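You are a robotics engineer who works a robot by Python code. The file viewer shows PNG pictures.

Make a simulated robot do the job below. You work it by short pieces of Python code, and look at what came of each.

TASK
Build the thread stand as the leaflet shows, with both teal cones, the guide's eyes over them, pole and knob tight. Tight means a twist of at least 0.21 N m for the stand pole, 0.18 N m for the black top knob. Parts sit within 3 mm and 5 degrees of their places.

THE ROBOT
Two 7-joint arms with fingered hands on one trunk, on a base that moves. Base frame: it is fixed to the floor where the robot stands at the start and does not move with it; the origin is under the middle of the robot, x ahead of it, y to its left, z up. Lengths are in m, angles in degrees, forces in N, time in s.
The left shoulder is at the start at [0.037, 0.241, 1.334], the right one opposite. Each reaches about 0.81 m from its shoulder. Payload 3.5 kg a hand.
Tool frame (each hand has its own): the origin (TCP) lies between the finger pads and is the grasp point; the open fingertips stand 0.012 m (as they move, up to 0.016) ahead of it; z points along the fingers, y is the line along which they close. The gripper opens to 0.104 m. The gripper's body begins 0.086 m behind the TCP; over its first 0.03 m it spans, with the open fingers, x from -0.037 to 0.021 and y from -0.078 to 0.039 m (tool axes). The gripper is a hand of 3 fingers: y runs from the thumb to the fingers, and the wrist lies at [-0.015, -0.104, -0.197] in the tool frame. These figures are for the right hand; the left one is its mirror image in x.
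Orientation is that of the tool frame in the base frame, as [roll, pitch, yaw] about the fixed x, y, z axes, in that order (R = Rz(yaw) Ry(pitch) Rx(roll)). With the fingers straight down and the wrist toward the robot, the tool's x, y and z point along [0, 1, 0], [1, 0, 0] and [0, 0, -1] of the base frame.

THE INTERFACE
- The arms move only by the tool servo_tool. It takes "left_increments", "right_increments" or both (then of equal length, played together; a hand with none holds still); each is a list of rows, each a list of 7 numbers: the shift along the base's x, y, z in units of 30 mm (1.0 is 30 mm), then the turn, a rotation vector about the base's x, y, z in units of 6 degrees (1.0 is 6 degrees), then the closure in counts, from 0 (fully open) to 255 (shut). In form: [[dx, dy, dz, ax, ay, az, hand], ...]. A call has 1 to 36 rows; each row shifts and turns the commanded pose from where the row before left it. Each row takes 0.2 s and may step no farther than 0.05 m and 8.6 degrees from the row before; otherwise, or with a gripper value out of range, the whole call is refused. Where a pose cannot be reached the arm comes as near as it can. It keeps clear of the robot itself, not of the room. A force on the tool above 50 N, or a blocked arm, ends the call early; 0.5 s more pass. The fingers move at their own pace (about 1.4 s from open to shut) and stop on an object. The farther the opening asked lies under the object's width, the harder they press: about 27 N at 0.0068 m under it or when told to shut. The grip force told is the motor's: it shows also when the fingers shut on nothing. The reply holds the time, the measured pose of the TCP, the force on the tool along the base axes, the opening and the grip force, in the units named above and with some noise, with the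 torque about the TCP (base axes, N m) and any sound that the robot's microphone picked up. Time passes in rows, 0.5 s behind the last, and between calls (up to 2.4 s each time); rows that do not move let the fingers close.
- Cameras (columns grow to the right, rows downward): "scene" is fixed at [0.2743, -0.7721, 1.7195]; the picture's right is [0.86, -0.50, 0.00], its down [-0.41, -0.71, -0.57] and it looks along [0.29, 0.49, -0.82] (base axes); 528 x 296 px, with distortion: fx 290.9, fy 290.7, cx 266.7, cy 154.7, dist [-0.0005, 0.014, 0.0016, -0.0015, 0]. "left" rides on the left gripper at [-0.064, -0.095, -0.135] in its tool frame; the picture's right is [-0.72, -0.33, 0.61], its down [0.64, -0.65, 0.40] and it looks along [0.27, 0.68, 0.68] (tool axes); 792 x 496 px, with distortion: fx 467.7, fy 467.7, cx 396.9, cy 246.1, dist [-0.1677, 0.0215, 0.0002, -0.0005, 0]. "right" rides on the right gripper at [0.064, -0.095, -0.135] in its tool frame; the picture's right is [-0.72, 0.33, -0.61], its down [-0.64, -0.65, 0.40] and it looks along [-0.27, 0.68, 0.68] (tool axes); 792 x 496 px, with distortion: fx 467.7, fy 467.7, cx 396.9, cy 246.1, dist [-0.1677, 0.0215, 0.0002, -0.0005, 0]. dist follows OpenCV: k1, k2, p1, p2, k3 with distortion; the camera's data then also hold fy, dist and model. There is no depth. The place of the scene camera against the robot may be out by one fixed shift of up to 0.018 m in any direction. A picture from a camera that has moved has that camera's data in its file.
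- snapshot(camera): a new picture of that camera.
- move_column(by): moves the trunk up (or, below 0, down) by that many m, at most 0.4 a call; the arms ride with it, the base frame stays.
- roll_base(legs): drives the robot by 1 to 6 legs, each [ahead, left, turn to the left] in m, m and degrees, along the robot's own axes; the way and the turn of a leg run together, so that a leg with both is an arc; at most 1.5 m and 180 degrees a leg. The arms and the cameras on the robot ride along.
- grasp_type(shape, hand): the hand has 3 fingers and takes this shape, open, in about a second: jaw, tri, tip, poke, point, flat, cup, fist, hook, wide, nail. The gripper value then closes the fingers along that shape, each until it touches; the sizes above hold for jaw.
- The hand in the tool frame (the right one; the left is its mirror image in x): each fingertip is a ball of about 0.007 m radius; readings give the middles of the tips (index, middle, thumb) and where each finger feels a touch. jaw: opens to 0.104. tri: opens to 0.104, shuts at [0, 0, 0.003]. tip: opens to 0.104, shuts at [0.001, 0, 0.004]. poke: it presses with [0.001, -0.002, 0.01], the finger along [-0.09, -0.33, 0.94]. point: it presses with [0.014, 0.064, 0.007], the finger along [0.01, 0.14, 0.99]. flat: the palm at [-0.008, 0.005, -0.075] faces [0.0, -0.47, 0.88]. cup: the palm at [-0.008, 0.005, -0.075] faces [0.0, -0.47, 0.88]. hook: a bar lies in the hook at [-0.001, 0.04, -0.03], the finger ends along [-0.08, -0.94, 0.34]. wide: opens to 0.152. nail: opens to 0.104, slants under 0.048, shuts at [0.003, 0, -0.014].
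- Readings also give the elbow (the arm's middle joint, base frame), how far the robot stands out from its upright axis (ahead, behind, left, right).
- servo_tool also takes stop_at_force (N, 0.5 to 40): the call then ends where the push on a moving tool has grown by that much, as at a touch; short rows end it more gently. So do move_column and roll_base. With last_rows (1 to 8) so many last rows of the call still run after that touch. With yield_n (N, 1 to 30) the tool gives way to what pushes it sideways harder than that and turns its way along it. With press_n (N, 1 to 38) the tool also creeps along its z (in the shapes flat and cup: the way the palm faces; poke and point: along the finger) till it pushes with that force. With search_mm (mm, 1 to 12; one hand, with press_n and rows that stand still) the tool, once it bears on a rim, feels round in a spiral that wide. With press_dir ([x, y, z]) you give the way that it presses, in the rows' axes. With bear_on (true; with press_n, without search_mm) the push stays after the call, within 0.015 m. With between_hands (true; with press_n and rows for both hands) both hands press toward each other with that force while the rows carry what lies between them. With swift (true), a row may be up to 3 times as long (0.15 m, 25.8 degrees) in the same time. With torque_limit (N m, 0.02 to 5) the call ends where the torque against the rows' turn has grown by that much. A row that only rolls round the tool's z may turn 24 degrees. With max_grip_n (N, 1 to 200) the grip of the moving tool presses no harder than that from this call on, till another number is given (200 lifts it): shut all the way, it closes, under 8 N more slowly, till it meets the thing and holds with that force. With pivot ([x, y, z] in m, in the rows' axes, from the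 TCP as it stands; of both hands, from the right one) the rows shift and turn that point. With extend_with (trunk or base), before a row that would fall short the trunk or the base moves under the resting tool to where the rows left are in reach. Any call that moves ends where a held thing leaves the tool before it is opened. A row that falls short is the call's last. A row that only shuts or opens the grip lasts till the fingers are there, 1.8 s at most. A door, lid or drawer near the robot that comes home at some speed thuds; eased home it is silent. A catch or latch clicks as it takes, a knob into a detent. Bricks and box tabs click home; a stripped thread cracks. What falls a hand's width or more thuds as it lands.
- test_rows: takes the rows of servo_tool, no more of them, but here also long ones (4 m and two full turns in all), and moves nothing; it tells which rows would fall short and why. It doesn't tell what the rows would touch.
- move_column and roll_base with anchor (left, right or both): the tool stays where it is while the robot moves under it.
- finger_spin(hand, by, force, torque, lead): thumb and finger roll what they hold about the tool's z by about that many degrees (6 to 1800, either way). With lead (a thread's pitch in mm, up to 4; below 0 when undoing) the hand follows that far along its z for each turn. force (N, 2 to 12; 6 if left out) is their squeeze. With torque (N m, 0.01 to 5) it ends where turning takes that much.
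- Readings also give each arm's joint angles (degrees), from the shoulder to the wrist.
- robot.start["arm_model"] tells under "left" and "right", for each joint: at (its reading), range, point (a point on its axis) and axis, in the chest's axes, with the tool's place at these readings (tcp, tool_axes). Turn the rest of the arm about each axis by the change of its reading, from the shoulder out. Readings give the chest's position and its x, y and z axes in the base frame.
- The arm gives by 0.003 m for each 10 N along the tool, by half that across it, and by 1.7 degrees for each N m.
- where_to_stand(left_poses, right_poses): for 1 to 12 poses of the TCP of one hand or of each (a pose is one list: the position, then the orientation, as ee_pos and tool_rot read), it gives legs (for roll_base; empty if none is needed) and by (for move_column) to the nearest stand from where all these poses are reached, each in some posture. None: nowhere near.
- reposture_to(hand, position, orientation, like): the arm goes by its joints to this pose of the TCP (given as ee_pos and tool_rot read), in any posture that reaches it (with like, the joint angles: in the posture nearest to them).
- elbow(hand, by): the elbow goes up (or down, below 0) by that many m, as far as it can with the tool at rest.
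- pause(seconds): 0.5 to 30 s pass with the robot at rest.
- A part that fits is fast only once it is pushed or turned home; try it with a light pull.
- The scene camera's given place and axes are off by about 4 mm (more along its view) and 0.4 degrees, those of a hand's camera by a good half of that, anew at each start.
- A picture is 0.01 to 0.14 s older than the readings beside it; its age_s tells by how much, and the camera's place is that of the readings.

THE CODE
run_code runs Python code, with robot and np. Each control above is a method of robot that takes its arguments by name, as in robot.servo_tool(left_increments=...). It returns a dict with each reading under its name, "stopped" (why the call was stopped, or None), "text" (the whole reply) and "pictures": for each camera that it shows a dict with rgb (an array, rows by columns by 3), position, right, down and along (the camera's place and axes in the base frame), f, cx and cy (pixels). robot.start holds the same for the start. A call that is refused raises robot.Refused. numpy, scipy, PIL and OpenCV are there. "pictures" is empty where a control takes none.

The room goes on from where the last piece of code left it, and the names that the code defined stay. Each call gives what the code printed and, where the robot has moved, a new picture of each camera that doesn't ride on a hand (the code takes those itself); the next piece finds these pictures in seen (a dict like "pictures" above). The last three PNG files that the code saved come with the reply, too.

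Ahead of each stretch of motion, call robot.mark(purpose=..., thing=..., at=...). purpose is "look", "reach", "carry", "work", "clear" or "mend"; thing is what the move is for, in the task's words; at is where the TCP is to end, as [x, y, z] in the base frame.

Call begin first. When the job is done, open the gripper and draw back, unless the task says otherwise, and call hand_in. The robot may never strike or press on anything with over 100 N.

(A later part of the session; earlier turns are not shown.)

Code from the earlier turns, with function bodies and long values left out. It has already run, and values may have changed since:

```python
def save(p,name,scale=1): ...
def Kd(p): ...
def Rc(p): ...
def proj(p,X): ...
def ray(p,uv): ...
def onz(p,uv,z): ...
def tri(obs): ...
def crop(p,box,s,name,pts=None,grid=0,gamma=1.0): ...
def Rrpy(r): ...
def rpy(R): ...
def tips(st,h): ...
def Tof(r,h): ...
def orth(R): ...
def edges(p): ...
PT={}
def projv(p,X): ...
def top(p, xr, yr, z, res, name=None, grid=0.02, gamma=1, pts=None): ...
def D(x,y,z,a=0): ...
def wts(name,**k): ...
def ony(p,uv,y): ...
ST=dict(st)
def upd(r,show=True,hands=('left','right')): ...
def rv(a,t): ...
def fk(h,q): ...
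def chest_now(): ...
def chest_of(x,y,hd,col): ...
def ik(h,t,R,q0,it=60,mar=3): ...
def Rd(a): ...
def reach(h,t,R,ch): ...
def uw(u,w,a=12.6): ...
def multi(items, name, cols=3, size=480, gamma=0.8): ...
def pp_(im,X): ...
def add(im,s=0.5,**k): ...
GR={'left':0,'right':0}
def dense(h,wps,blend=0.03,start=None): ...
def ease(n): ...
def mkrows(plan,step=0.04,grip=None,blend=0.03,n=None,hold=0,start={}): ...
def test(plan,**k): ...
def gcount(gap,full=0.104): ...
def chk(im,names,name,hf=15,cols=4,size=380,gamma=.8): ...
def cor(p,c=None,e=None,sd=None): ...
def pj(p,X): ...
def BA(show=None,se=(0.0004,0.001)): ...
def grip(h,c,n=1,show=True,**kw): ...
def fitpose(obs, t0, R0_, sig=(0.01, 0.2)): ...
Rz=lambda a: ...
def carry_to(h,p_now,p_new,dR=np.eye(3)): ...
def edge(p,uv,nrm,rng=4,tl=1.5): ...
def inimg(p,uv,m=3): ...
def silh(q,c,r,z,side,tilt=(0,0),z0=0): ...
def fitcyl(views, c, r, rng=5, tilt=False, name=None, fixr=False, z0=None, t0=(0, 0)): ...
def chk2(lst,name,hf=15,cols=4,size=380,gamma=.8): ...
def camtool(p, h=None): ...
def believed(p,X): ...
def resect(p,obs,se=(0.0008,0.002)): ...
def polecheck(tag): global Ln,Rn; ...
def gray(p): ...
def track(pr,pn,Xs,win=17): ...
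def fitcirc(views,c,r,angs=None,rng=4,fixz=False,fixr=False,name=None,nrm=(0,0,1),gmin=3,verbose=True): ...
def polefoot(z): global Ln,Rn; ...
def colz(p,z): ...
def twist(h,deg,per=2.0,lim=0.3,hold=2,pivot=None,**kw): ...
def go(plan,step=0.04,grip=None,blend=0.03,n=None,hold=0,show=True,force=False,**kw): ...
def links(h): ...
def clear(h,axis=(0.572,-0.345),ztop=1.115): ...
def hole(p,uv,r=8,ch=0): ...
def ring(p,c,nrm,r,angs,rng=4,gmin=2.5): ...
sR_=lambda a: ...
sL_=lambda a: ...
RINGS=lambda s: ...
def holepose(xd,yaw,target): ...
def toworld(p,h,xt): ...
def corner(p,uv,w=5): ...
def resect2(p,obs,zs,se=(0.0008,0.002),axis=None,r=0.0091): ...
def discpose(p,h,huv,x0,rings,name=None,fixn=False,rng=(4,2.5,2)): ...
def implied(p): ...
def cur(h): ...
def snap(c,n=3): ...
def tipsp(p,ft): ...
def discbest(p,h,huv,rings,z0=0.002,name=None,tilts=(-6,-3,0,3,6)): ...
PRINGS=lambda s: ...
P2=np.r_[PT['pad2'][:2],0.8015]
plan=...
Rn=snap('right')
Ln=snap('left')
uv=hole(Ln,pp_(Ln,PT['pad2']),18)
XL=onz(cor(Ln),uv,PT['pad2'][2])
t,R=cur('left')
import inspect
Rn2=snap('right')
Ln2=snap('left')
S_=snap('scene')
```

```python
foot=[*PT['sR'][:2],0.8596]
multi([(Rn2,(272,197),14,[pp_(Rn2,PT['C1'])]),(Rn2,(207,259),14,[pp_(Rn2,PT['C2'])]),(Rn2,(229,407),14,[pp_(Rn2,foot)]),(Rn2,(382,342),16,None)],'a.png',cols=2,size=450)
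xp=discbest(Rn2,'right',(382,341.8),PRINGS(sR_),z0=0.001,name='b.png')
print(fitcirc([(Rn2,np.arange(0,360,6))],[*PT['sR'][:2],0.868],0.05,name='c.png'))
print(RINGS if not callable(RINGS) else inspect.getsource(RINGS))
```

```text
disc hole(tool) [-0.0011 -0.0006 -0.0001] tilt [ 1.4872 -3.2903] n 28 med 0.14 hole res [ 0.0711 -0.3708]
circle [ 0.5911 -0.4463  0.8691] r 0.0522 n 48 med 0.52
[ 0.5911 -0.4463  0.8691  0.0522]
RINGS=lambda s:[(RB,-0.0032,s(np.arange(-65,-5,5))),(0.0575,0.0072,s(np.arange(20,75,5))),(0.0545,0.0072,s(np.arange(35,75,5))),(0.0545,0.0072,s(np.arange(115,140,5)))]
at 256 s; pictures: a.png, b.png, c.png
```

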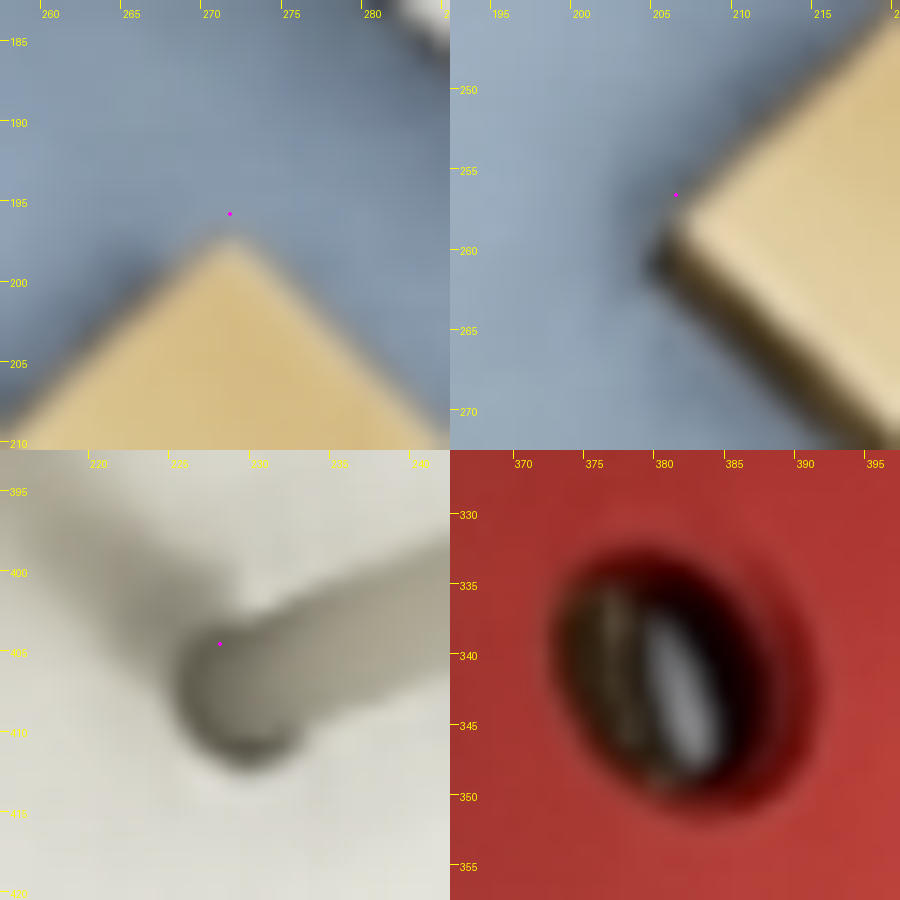

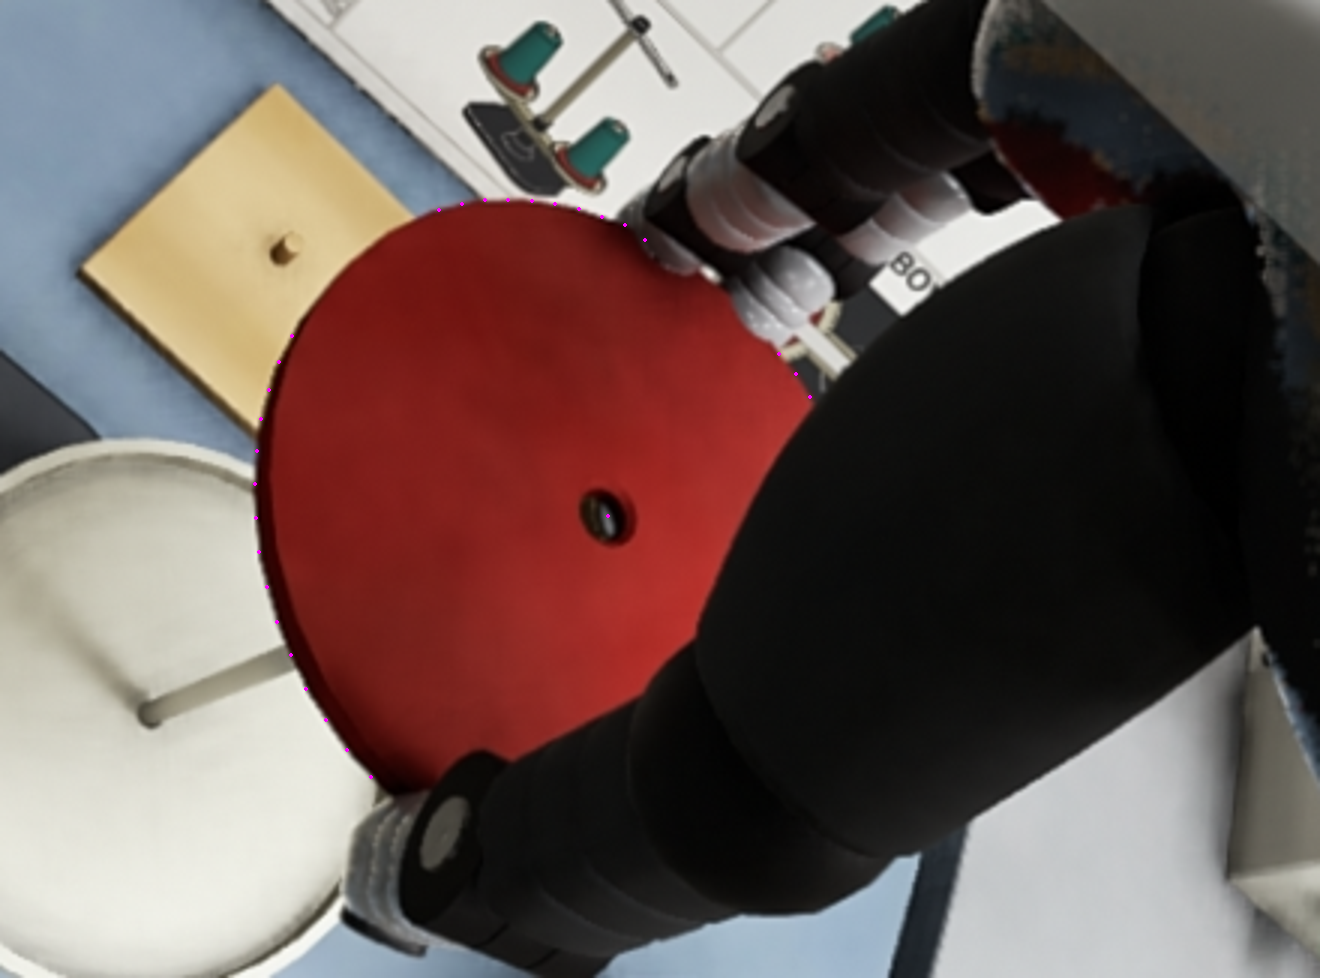

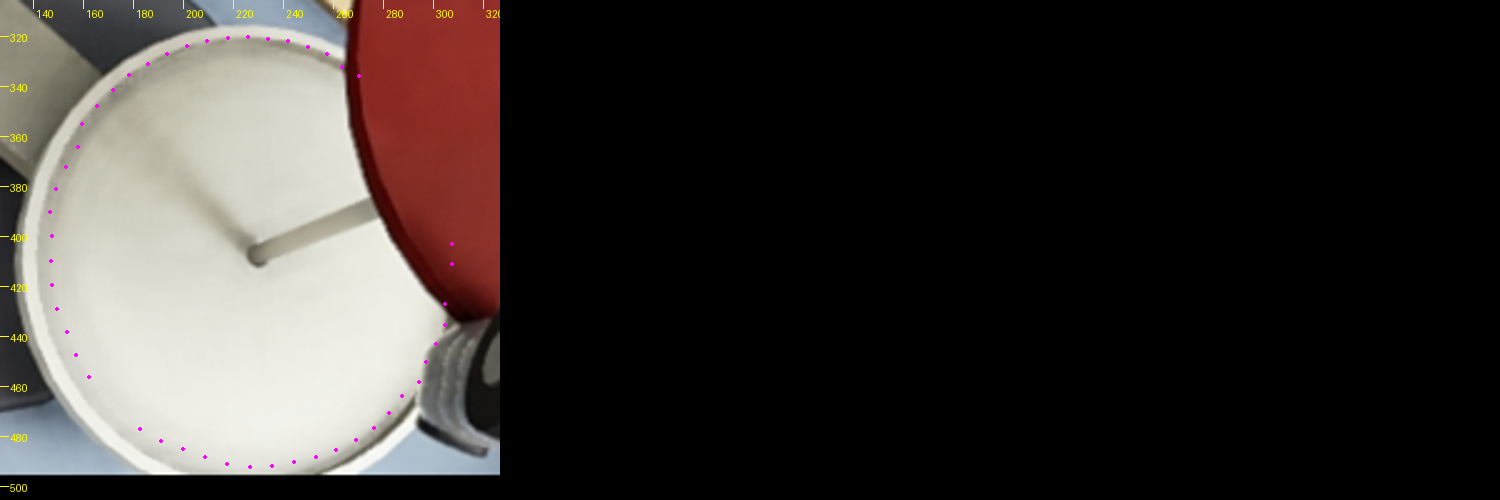

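```python
resect2(Rn2,[('C1',(271.9,196.9)),('C2',(206.6,258.6)),(foot,(229.6,407.2))],np.arange(0.88,1.02,0.02))
print('hole world',toworld(Rn2,'right',xp[:3]),'tip believed',believed(Rn2,PT['sR']))
tgt=believed(Rn2,PT['sR']+[0,0,0.012]); pR,RR=holepose(xp,15,tgt); print(pR,rpy(RR))
# left: pad2
u=hole(Ln2,(450,352),12); print(u, pp_(Ln2,XL), XL)
print(believed(Ln2,XL))
tL,RL=cur('left')
pL=np.array([XL[0],XL[1],0.802])-Rd(-15)@np.array([0.0015,-0.001,0]); print(pL)
test({'right':[(pR,RR)],'left':[(pL,Rd(-15))]})
```

```text
resect [ 0.8  1.4 -0.4] [ 0.07 -0.02 -0.09] [ 0.1  0.3  0.2 -0.2 -0.5  0. ] pole 16 0.9
hole world [ 0.5919 -0.4457  1.0207] tip believed [ 0.5904 -0.4478  0.9667]
[ 0.5907 -0.4465  0.9787] [178.5111  -3.29   105.0428]
(np.float64(449.6954014436194), np.float64(351.8314716052464)) [449.6934 351.8344] [0.5585 0.2217 0.8018]
[0.5585 0.2217 0.8018]
[0.5591 0.22   0.802 ]
every row is in reach
left fingertips at the last pose, as now bent (base frame): [[0.614, 0.199, 0.799], [0.621, 0.215, 0.799], [0.502, 0.236, 0.801]]
right fingertips at the last pose, as now bent (base frame): [[0.637, -0.428, 0.975], [0.64, -0.446, 0.976], [0.545, -0.458, 0.975]]
at 256 s; pictures: scene
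```

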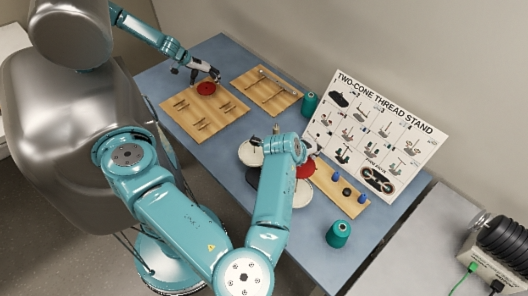

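```python
robot.mark(purpose='carry',thing='red pad 1 (left hand reaches for red pad 2)',at=[float(v) for v in pR])
go({'right':[(pR,RR)],'left':[(pL,Rd(-15))]},step=0.015)
robot.mark(purpose='reach',thing='red pad 2',at=[float(v) for v in pL])
r=grip('left',255,1,max_grip_n=14)
print(r.get('left_touch'),r['left_fingertips'])
Ro=snap('right'); Lo=snap('left')
crop(Ro,(100,100,620,496),2.4,'a.png',pts=[pp_(Ro,PT[n]) for n in('C1','C2','sR')]+[pp_(Ro,foot)],grid=20,gamma=.8)
crop(Lo,(280,150,700,496),2.4,'b.png',grid=20,gamma=.8)
```

```text
t 257.0 stopped None
  ! right_touch: [[0.005, 0.044, 0.0003], [-0.0089, 0.0442, 0.0043], [0.0009, -0.0417, 0.0035]]
  right [0.591, -0.4466, 0.9785] [178.3, -3.1, 104.6] F [0.0, 0.8, 0.6]  T [0.0, 0.01, 0.0] gap 0.0857 14.4 q [80.8, 80.9, -88.0, 127.8, 55.8, -49.2, 45.8] el [0.2881, -0.6851, 1.2189]
  left [0.5605, 0.2216, 0.8018] [-179.7, -0.4, 74.8] F [-0.4, -0.3, -0.5]  T [-0.01, -0.01, -0.04] gap 0.1051 0.0 q [63.4, 75.8, -101.1, 106.4, 28.0, -22.9, 55.2] el [0.2795, 0.3738, 1.1789]
t 258.3 stopped None
  ! left_touch: [-, [0.0097, 0.0384, 0.0039], [0.0018, -0.0473, -0.0015]]
  ! right_touch: [[0.0049, 0.0436, 0.001], [-0.0095, 0.0447, 0.0044], [0.0006, -0.0418, 0.0027]]
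  left [0.5602, 0.2216, 0.8017] [-179.6, -0.4, 74.9] F [0.6, -0.6, -0.1] [-0.09, -0.09, 0.27] T [-0.02, 0.01, 0.02] gap 0.0898 3.6 q [63.4, 75.8, -101.1, 106.5, 27.9, -23.0, 55.2] el [0.2782, 0.3717, 1.1794]
[None, [0.0097, 0.0384, 0.0039], [0.0018, -0.0473, -0.0015]] [[-0.0052, 0.0561, 0.0041], [0.0112, 0.0441, 0.004], [-0.0003, -0.054, 0.0026]]
at 258 s; pictures: scene, a.png, b.png
```

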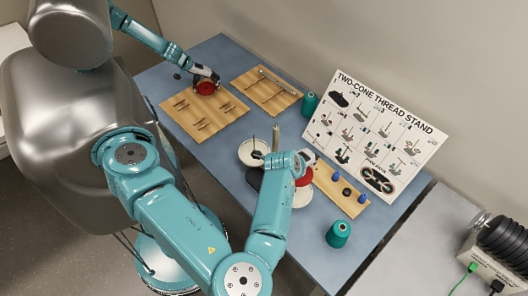

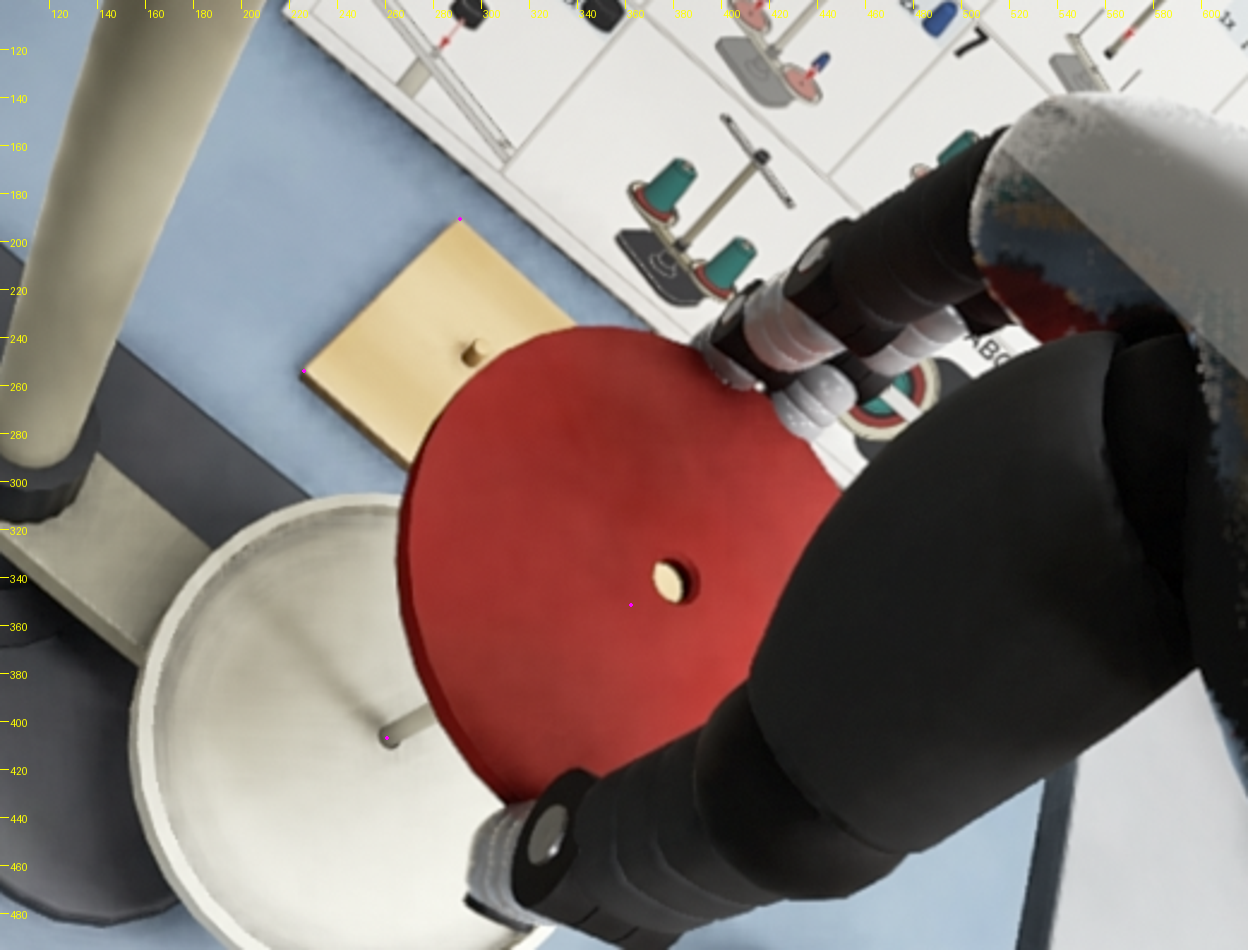

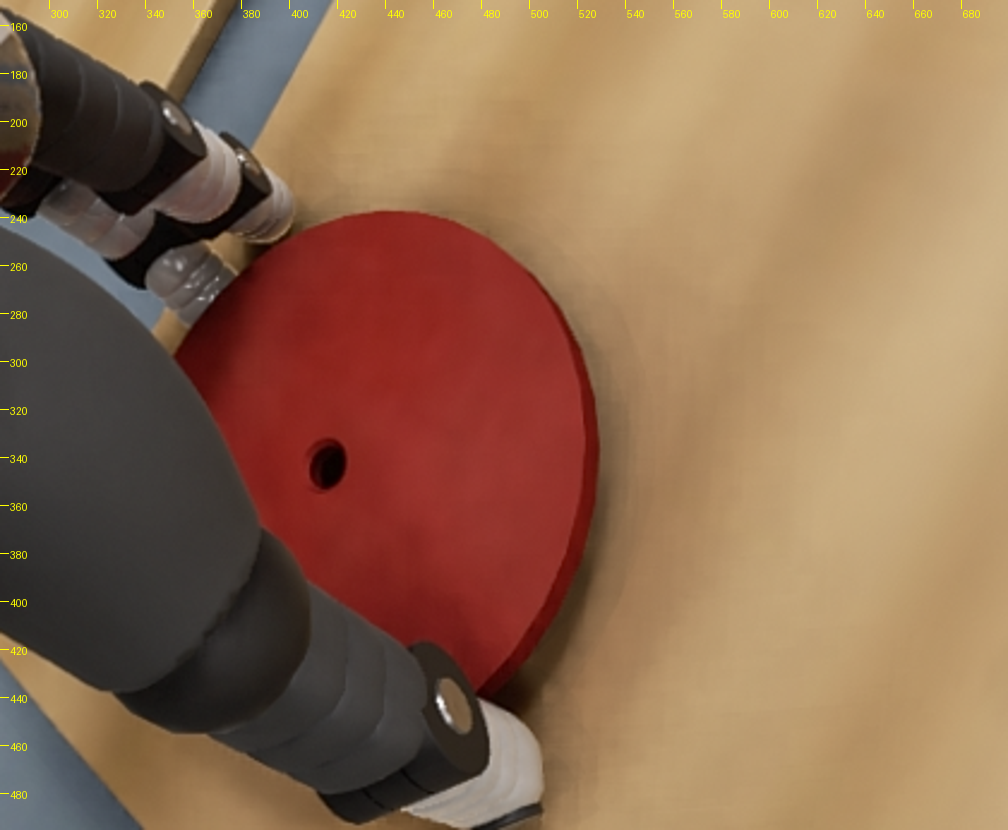

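```python
multi([(Ro,pp_(Ro,PT['C1']),14,[pp_(Ro,PT['C1'])]),(Ro,pp_(Ro,PT['C2']),14,[pp_(Ro,PT['C2'])]),(Ro,pp_(Ro,foot),14,[pp_(Ro,foot)]),(Ro,(382,342),16,None)],'a.png',cols=2,size=450)
print([pp_(Ro,x) for x in (PT['C1'],PT['C2'],foot)])
xp2=discbest(Ro,'right',(381.7,341.6),PRINGS(sR_),z0=0.0,name='b.png')
```

```text
[array([291.1249, 190.9456]), array([226.029 , 254.2827]), array([260.5962, 407.1142])]
disc hole(tool) [-0.0009 -0.0008 -0.0003] tilt [ 1.5544 -2.2735] n 28 med 0.12 hole res [ 0.045  -0.1982]
at 258 s; pictures: a.png, b.png
```

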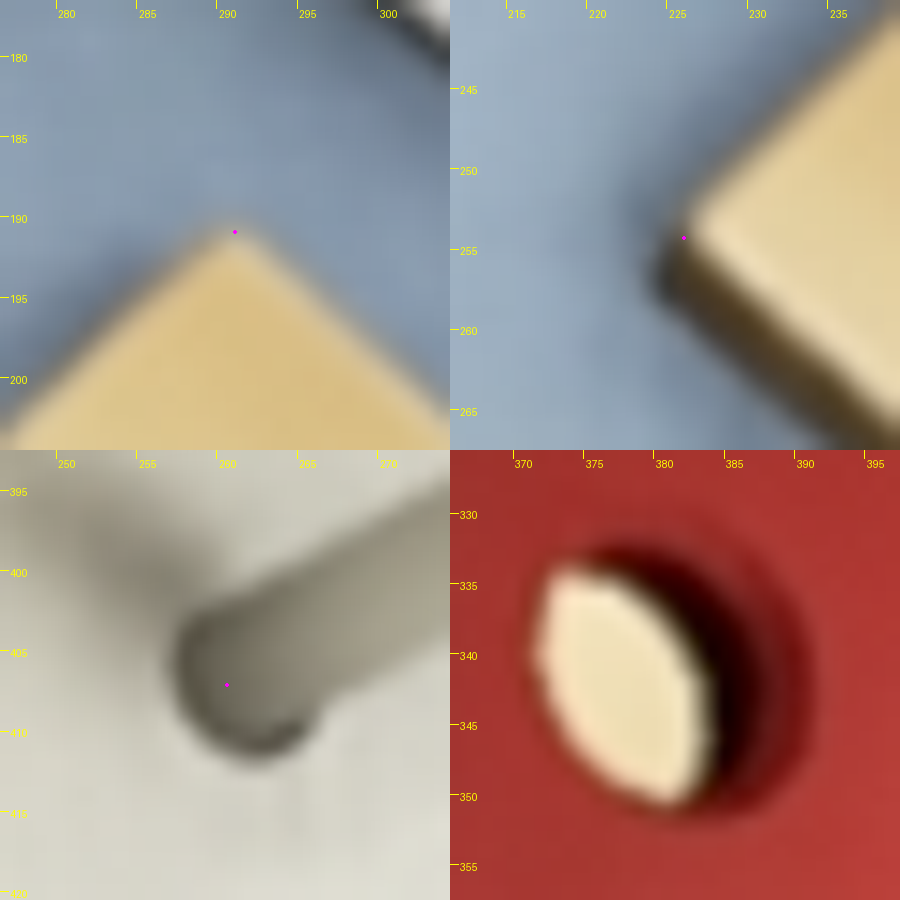

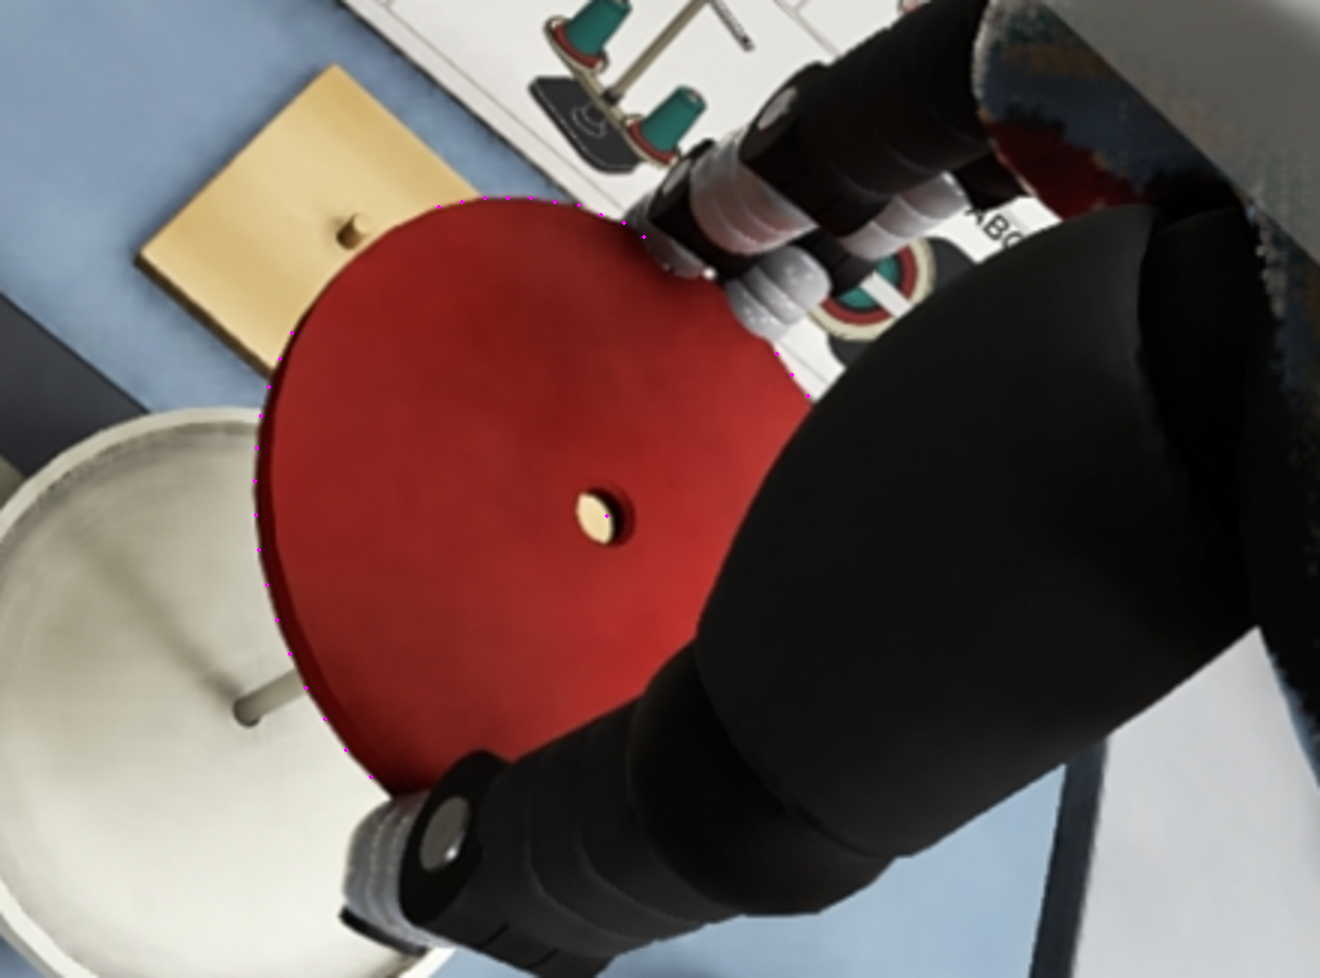

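```python
resect2(Ro,[('C1',(290.7,190.1)),('C2',(226.2,253.8)),(foot,(261.6,406.8))],np.arange(0.88,1.0,0.02))
hw=toworld(Ro,'right',xp2[:3]); d=PT['sR'][:2]-hw[:2]; print(hw,d)
t,R=cur('right')
if np.linalg.norm(d)<0.003:
    robot.mark(purpose='carry',thing='red pad 1 onto the right spindle',at=[float(t[0]+d[0]),float(t[1]+d[1]),0.89])
    r=go({'right':[(t+[d[0],d[1],-0.004],R),(t+[d[0],d[1],-0.026],R)]},step=0.005,blend=0.002,stop_at_force=3.5)
    print(r['left_grasp_force'],r['left_fingertips'])
    Rp=snap('right'); crop(Rp,(100,100,620,496),2.4,'a.png',grid=20,gamma=.8)
```

```text
resect [-0.1  0.5 -0.4] [-0.02  0.02 -0.14] [ 0.4  0.2 -0.   0.1 -0.2  0. ] pole 12 0.93
[ 0.5908 -0.4463  0.9791] [ 0.0003 -0.0001]
t 260.2 stopped None
  ! left_touch: [[-0.0047, 0.041, -0.001], [0.0103, 0.0411, 0.0039], [0.0008, -0.0437, 0.0008]]
  ! right_touch: [[0.0059, 0.0429, 0.0023], [-0.0095, 0.0444, 0.0043], [0.0006, -0.0425, 0.0025]]
  right [0.5922, -0.447, 0.9539] [178.3, -3.1, 104.6] F [-0.3, -0.4, -0.8]  T [0.0, -0.02, 0.0] gap 0.0856 14.4 q [77.4, 79.8, -89.5, 126.2, 50.9, -46.1, 48.1] el [0.2924, -0.6832, 1.2132]
13.5 [[-0.0061, 0.049, 0.0065], [0.0108, 0.0452, 0.0039], [0.0001, -0.0488, 0.004]]
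at 260 s; pictures: scene, a.png
```

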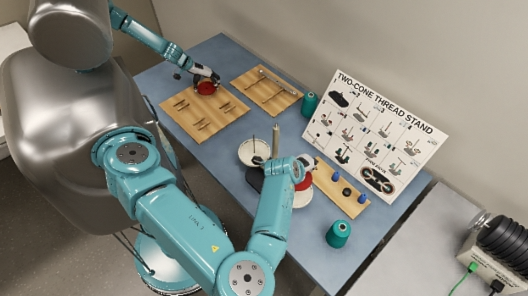

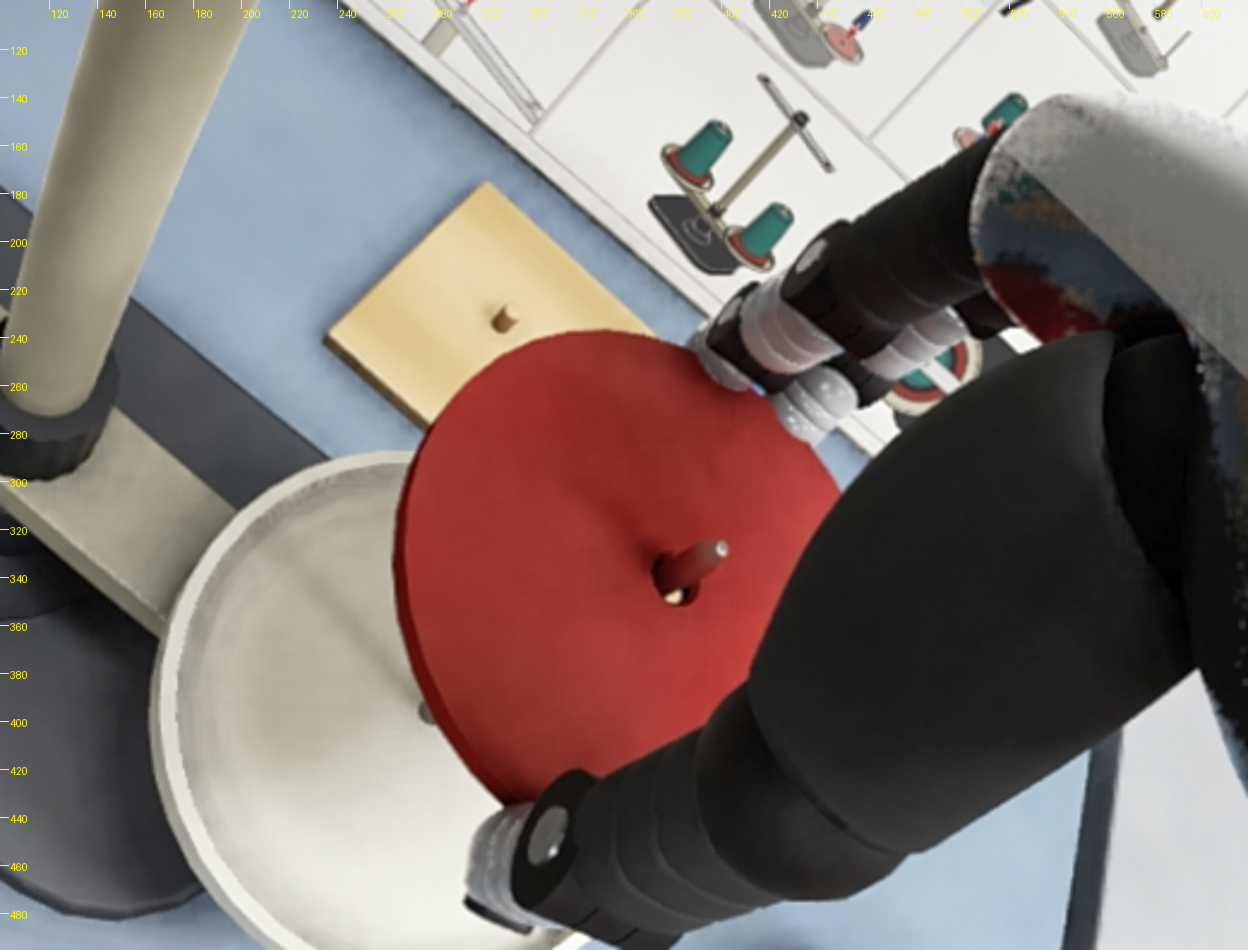

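```python
t,R=cur('right'); tl,Rl=cur('left')
robot.mark(purpose='carry',thing='red pad 1 down the right spindle; red pad 2 lifted',at=[0.591,-0.4462,0.89])
r=go({'right':[(np.array([0.5912,-0.4460,0.890]),R)],'left':[(tl+[0,0,0.06],Rl)]},step=0.0055,stop_at_force=4)
Rp=snap('right'); crop(Rp,(100,100,620,496),2.4,'a.png',grid=20,gamma=.8)
Lp=snap('left'); crop(Lp,(280,150,700,496),2.4,'b.png',grid=20,gamma=.8)
```

```text
t 263.5 stopped None
  ! left_touch: [[-0.005, 0.0416, 0.0], [0.0092, 0.0407, 0.0038], [0.0016, -0.0442, 0.0009]]
  ! right_touch: [[0.0059, 0.0433, 0.0023], [-0.0104, 0.0429, 0.0036], [0.0016, -0.0425, 0.0028]]
  right [0.5914, -0.4466, 0.891] [178.3, -3.1, 104.6] F [-0.5, 1.1, -0.7]  T [0.01, -0.01, -0.03] gap 0.0857 13.7 q [68.7, 76.0, -91.9, 120.9, 38.2, -39.3, 55.1] el [0.3046, -0.6785, 1.19]
  left [0.5603, 0.22, 0.8625] [-179.6, -0.3, 74.9] F [0.2, -0.8, 0.3]  T [-0.03, -0.02, -0.01] gap 0.0893 13.8 q [71.3, 82.2, -100.1, 115.0, 42.4, -29.3, 42.9] el [0.259, 0.383, 1.2062]
at 264 s; pictures: scene, a.png, b.png
```

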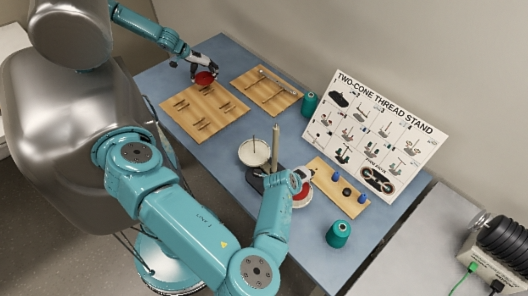

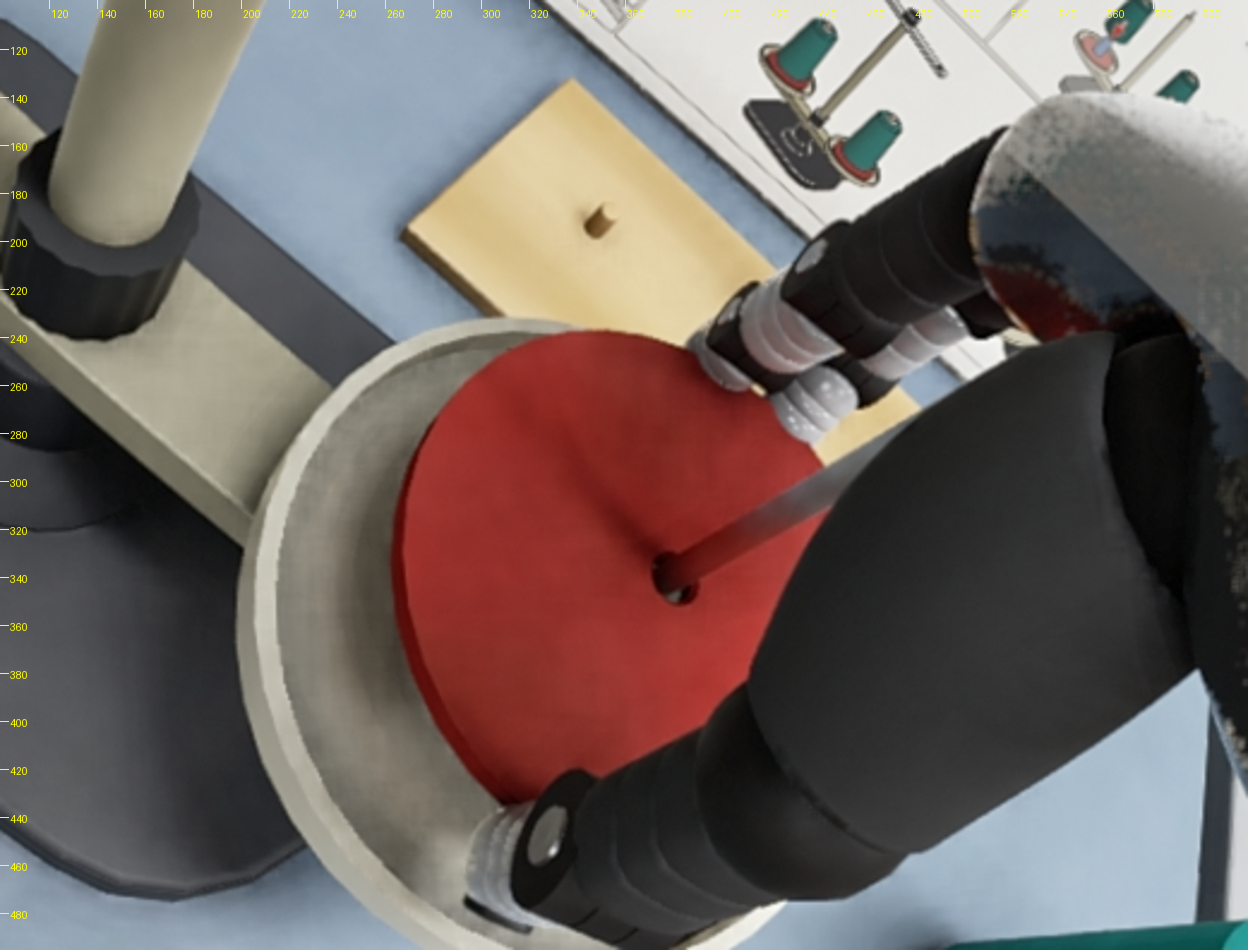

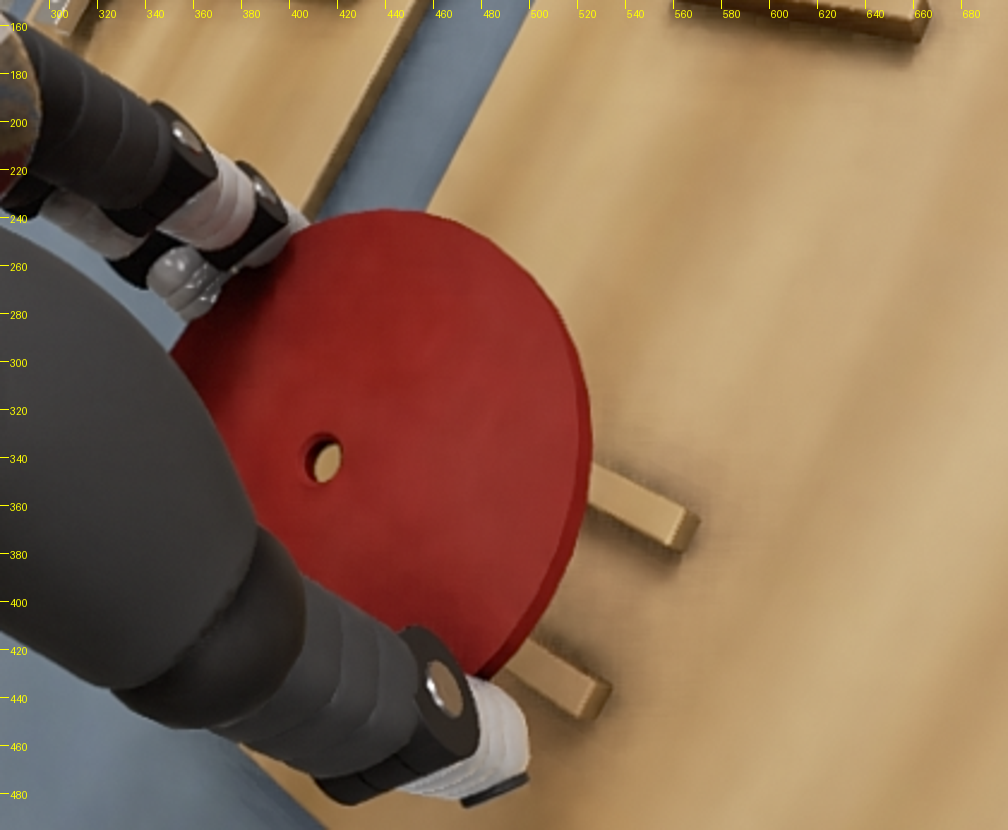

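```python
xl=discbest(Lp,'left',(414.3,339.6),PRINGS(sL_),z0=0.0,name='b.png')
pL2,RL2=holepose(xl,0,PT['sL']+[0,0,0.016]); print(pL2,rpy(RL2))
t,R=cur('right')
b2=PT['blue2']; b1=PT['blue1']
planR=[(np.array([t[0],t[1],1.0]),R),(np.array([0.70,-0.51,1.0]),Rd(25)),(np.array([b2[0],b2[1],0.90]),Rd(25)),(np.array([b2[0],b2[1],0.865]),Rd(25))]
planL=[(np.array([0.56,0.10,0.98]),Rd(-10)),(np.array([0.555,-0.12,1.02]),RL2),(pL2+[0,0,0.03],RL2),(pL2,RL2)]
test({'right':planR,'left':planL})
for b in(b1,b2):
  for yaw in(10,25,40):
    print(yaw,robot.test_rows(**mkrows({'right':[(np.array([t[0],t[1],1.0]),R),(np.array([b[0],b[1],0.90]),Rd(yaw)),(np.array([b[0],b[1],0.815]),Rd(yaw))]}))['text'].split('\n')[0])
```

```text
disc hole(tool) [0.0021 0.0005 0.0019] tilt [-1.1429  1.6131] n 27 med 0.11 hole res [0.0385 0.7109]
[ 0.5517 -0.2422  0.9843] [-178.8568    1.613    90.0161]
every row is in reach
left fingertips at the last pose, as now bent (base frame): [[0.6, -0.247, 0.977], [0.598, -0.23, 0.978], [0.502, -0.24, 0.98]]
right fingertips at the last pose, as now bent (base frame): [[0.842, -0.54, 0.859], [0.849, -0.557, 0.861], [0.758, -0.587, 0.862]]
10 every row is in reach
25 every row is in reach
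40 every row is in reach
10 every row is in reach
25 right hand would fall short: row 13, 14 (row 13: the arm is stretched; short by 0.024 m and 0.0 degrees; the last pose is in reach with the trunk moved by -0.1 m; with extend_with the robot looks for a place from which the rows are in reach)
40 right hand would fall short: row 11, 12, 13, 14 (row 11: the arm is stretched; short by 0.014 m and 1.0 degrees; the last pose is in reach with the trunk moved by -0.15 m; with extend_with the robot looks for a place from which the rows are in reach)
at 264 s; pictures: scene, b.png
```

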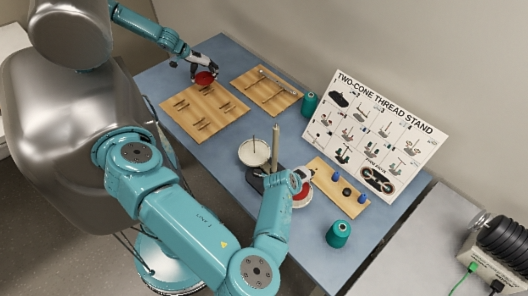

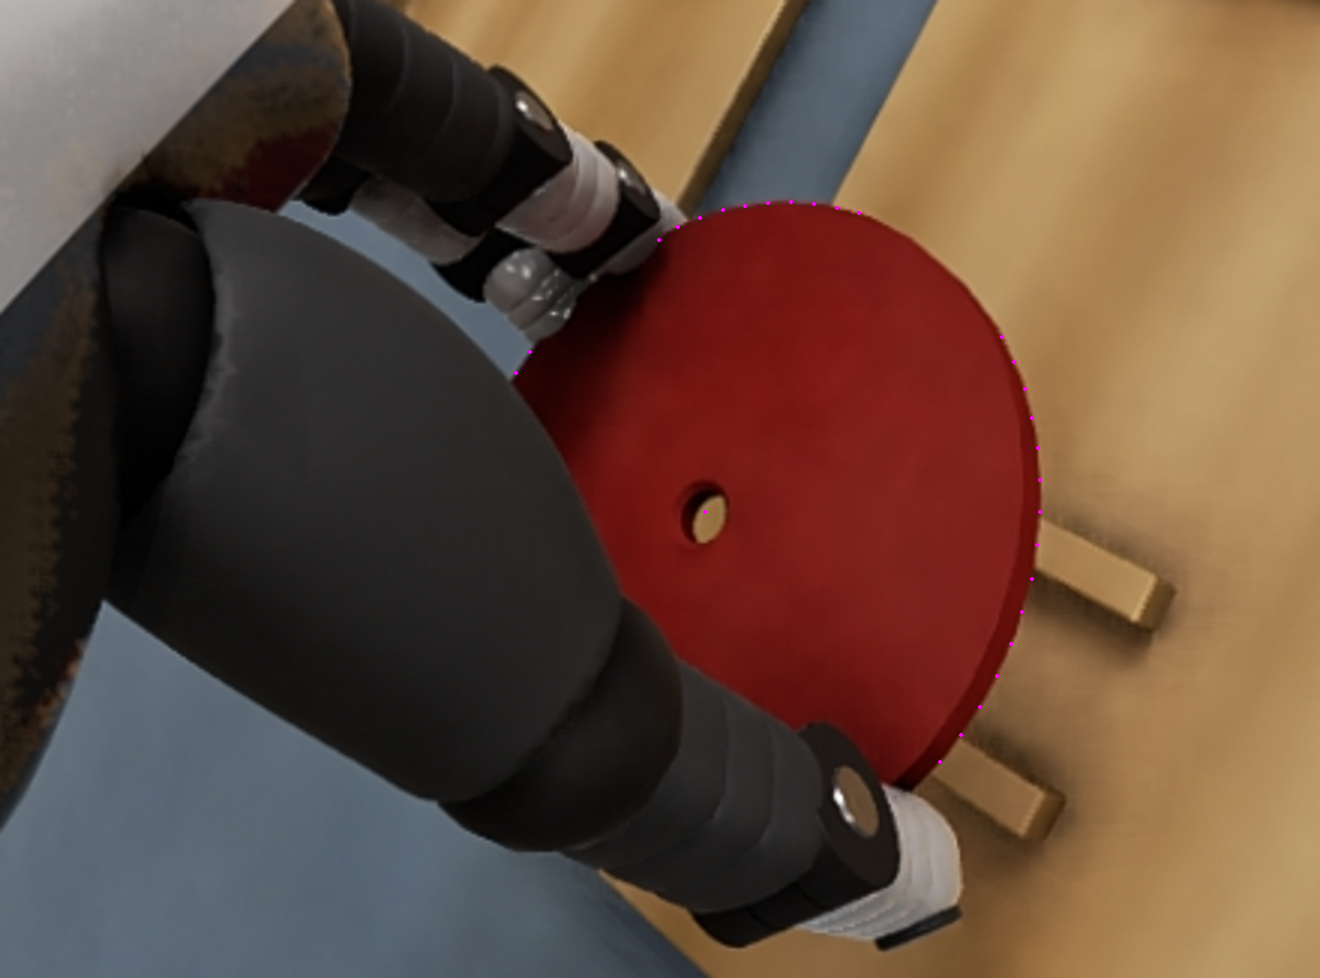

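```python
robot.mark(purpose='clear',thing='red pad 1',at=[0.591,-0.446,1.0])
grip('right',gcount(0.104,0.152),1)
Rq=snap('right'); crop(Rq,(100,100,620,496),2.0,'a.png',grid=20,gamma=.8)
```

```text
t 265.0 stopped None
  ! left_touch: [[-0.0043, 0.0423, 0.0], [0.0101, 0.0413, 0.0034], [0.002, -0.0433, 0.0011]]
  right [0.5914, -0.4465, 0.8911] [178.3, -3.1, 104.6] F [0.4, 0.5, 1.0] [0.05, -0.06, 0.04] T [-0.02, -0.01, 0.02] gap 0.1034 0.1 q [68.7, 76.0, -91.9, 120.9, 38.2, -39.3, 55.1] el [0.3046, -0.6785, 1.19]
at 265 s; pictures: scene, a.png
```

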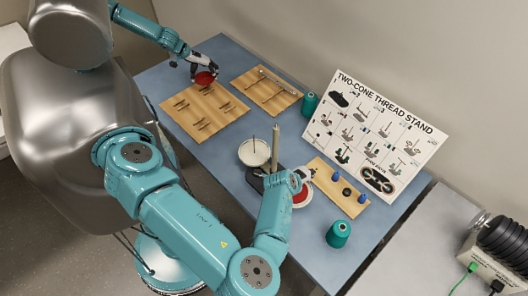

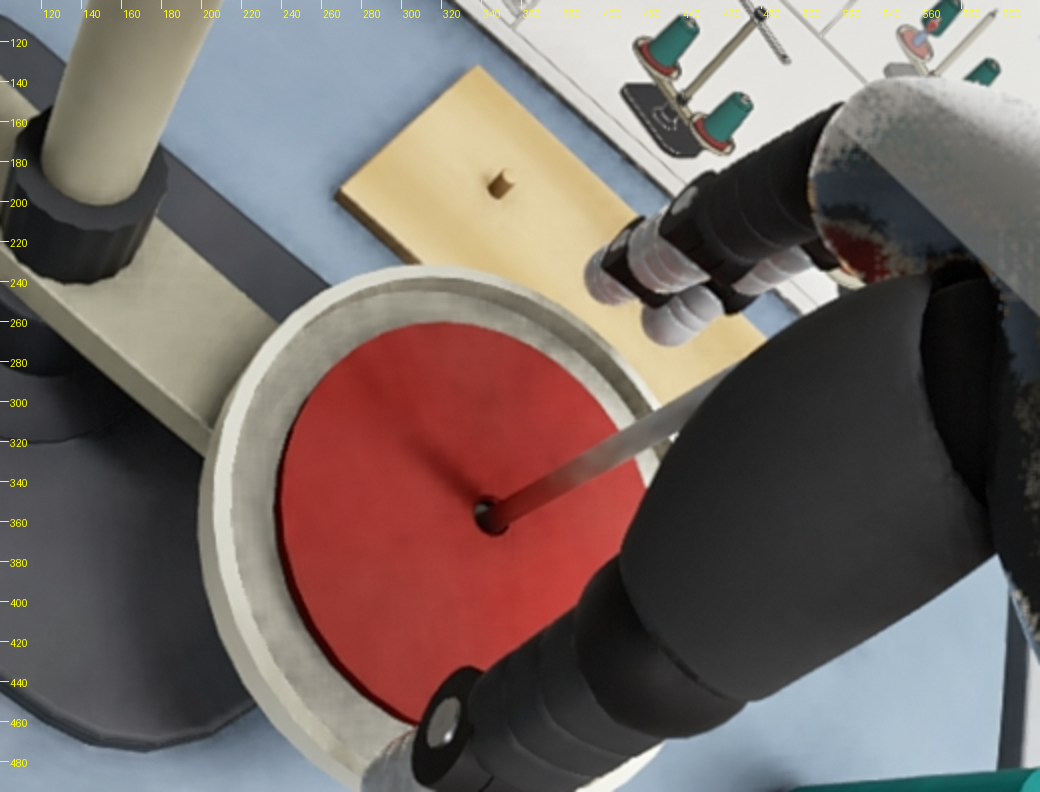

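```python
t,R=cur('right')
planR=[(np.array([t[0],t[1],1.005]),R),(np.array([0.70,-0.51,1.0]),Rd(8)),(np.array([b2[0],b2[1],0.91]),Rd(5)),(np.array([b2[0],b2[1],0.862]),Rd(5))]
robot.mark(purpose='carry',thing='red pad 2 to the left spindle (right hand reaches for a blue holder)',at=[float(v) for v in pL2])
r=go({'right':planR,'left':planL},step=0.04,grip={'right':gcount(0.055,0.152)},blend=0.02)
print(clear('right'),clear('left'))
Rb=snap('right'); Lb=snap('left')
footL=[*PT['sL'][:2],0.8596]
crop(Rb,(0,0,792,496),1.6,'a.png',pts=[pp_(Rb,PT[n]) for n in('C1','C2','blue1','blue2','knob')],grid=50,gamma=.8)
crop(Lb,(0,0,792,496),1.6,'b.png',pts=[pp_(Lb,PT[n]) for n in('A','B','C1','C2','LL','sL')]+[pp_(Lb,footL)],grid=50,gamma=.8)
```

```text
t 268.7 stopped None
  ! left_touch: [[-0.0038, 0.0418, -0.0003], [0.0091, 0.0409, 0.005], [0.002, -0.0441, 0.0015]]
  right [0.8013, -0.5673, 0.8615] [179.9, -0.2, 95.3] F [0.5, -0.1, 0.4]  T [0.04, 0.01, 0.01] gap 0.0545 0.0 q [73.8, 44.0, -85.4, 46.4, 88.1, -34.3, -3.3] el [0.4328, -0.5778, 1.149]
  left [0.5513, -0.2403, 0.9824] [-178.9, 2.0, 89.9] F [0.1, -0.5, 0.3]  T [0.0, 0.01, -0.01] gap 0.0888 14.0 q [83.7, -1.1, -90.4, 105.3, 42.6, -99.8, 101.6] el [0.4955, 0.0575, 1.1711]
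(np.float64(0.241), array([ 0.5668, -0.5856,  1.1027])) (np.float64(0.154), array([ 0.4844, -0.22  ,  1.136 ]))
at 269 s; pictures: scene, a.png, b.png
```

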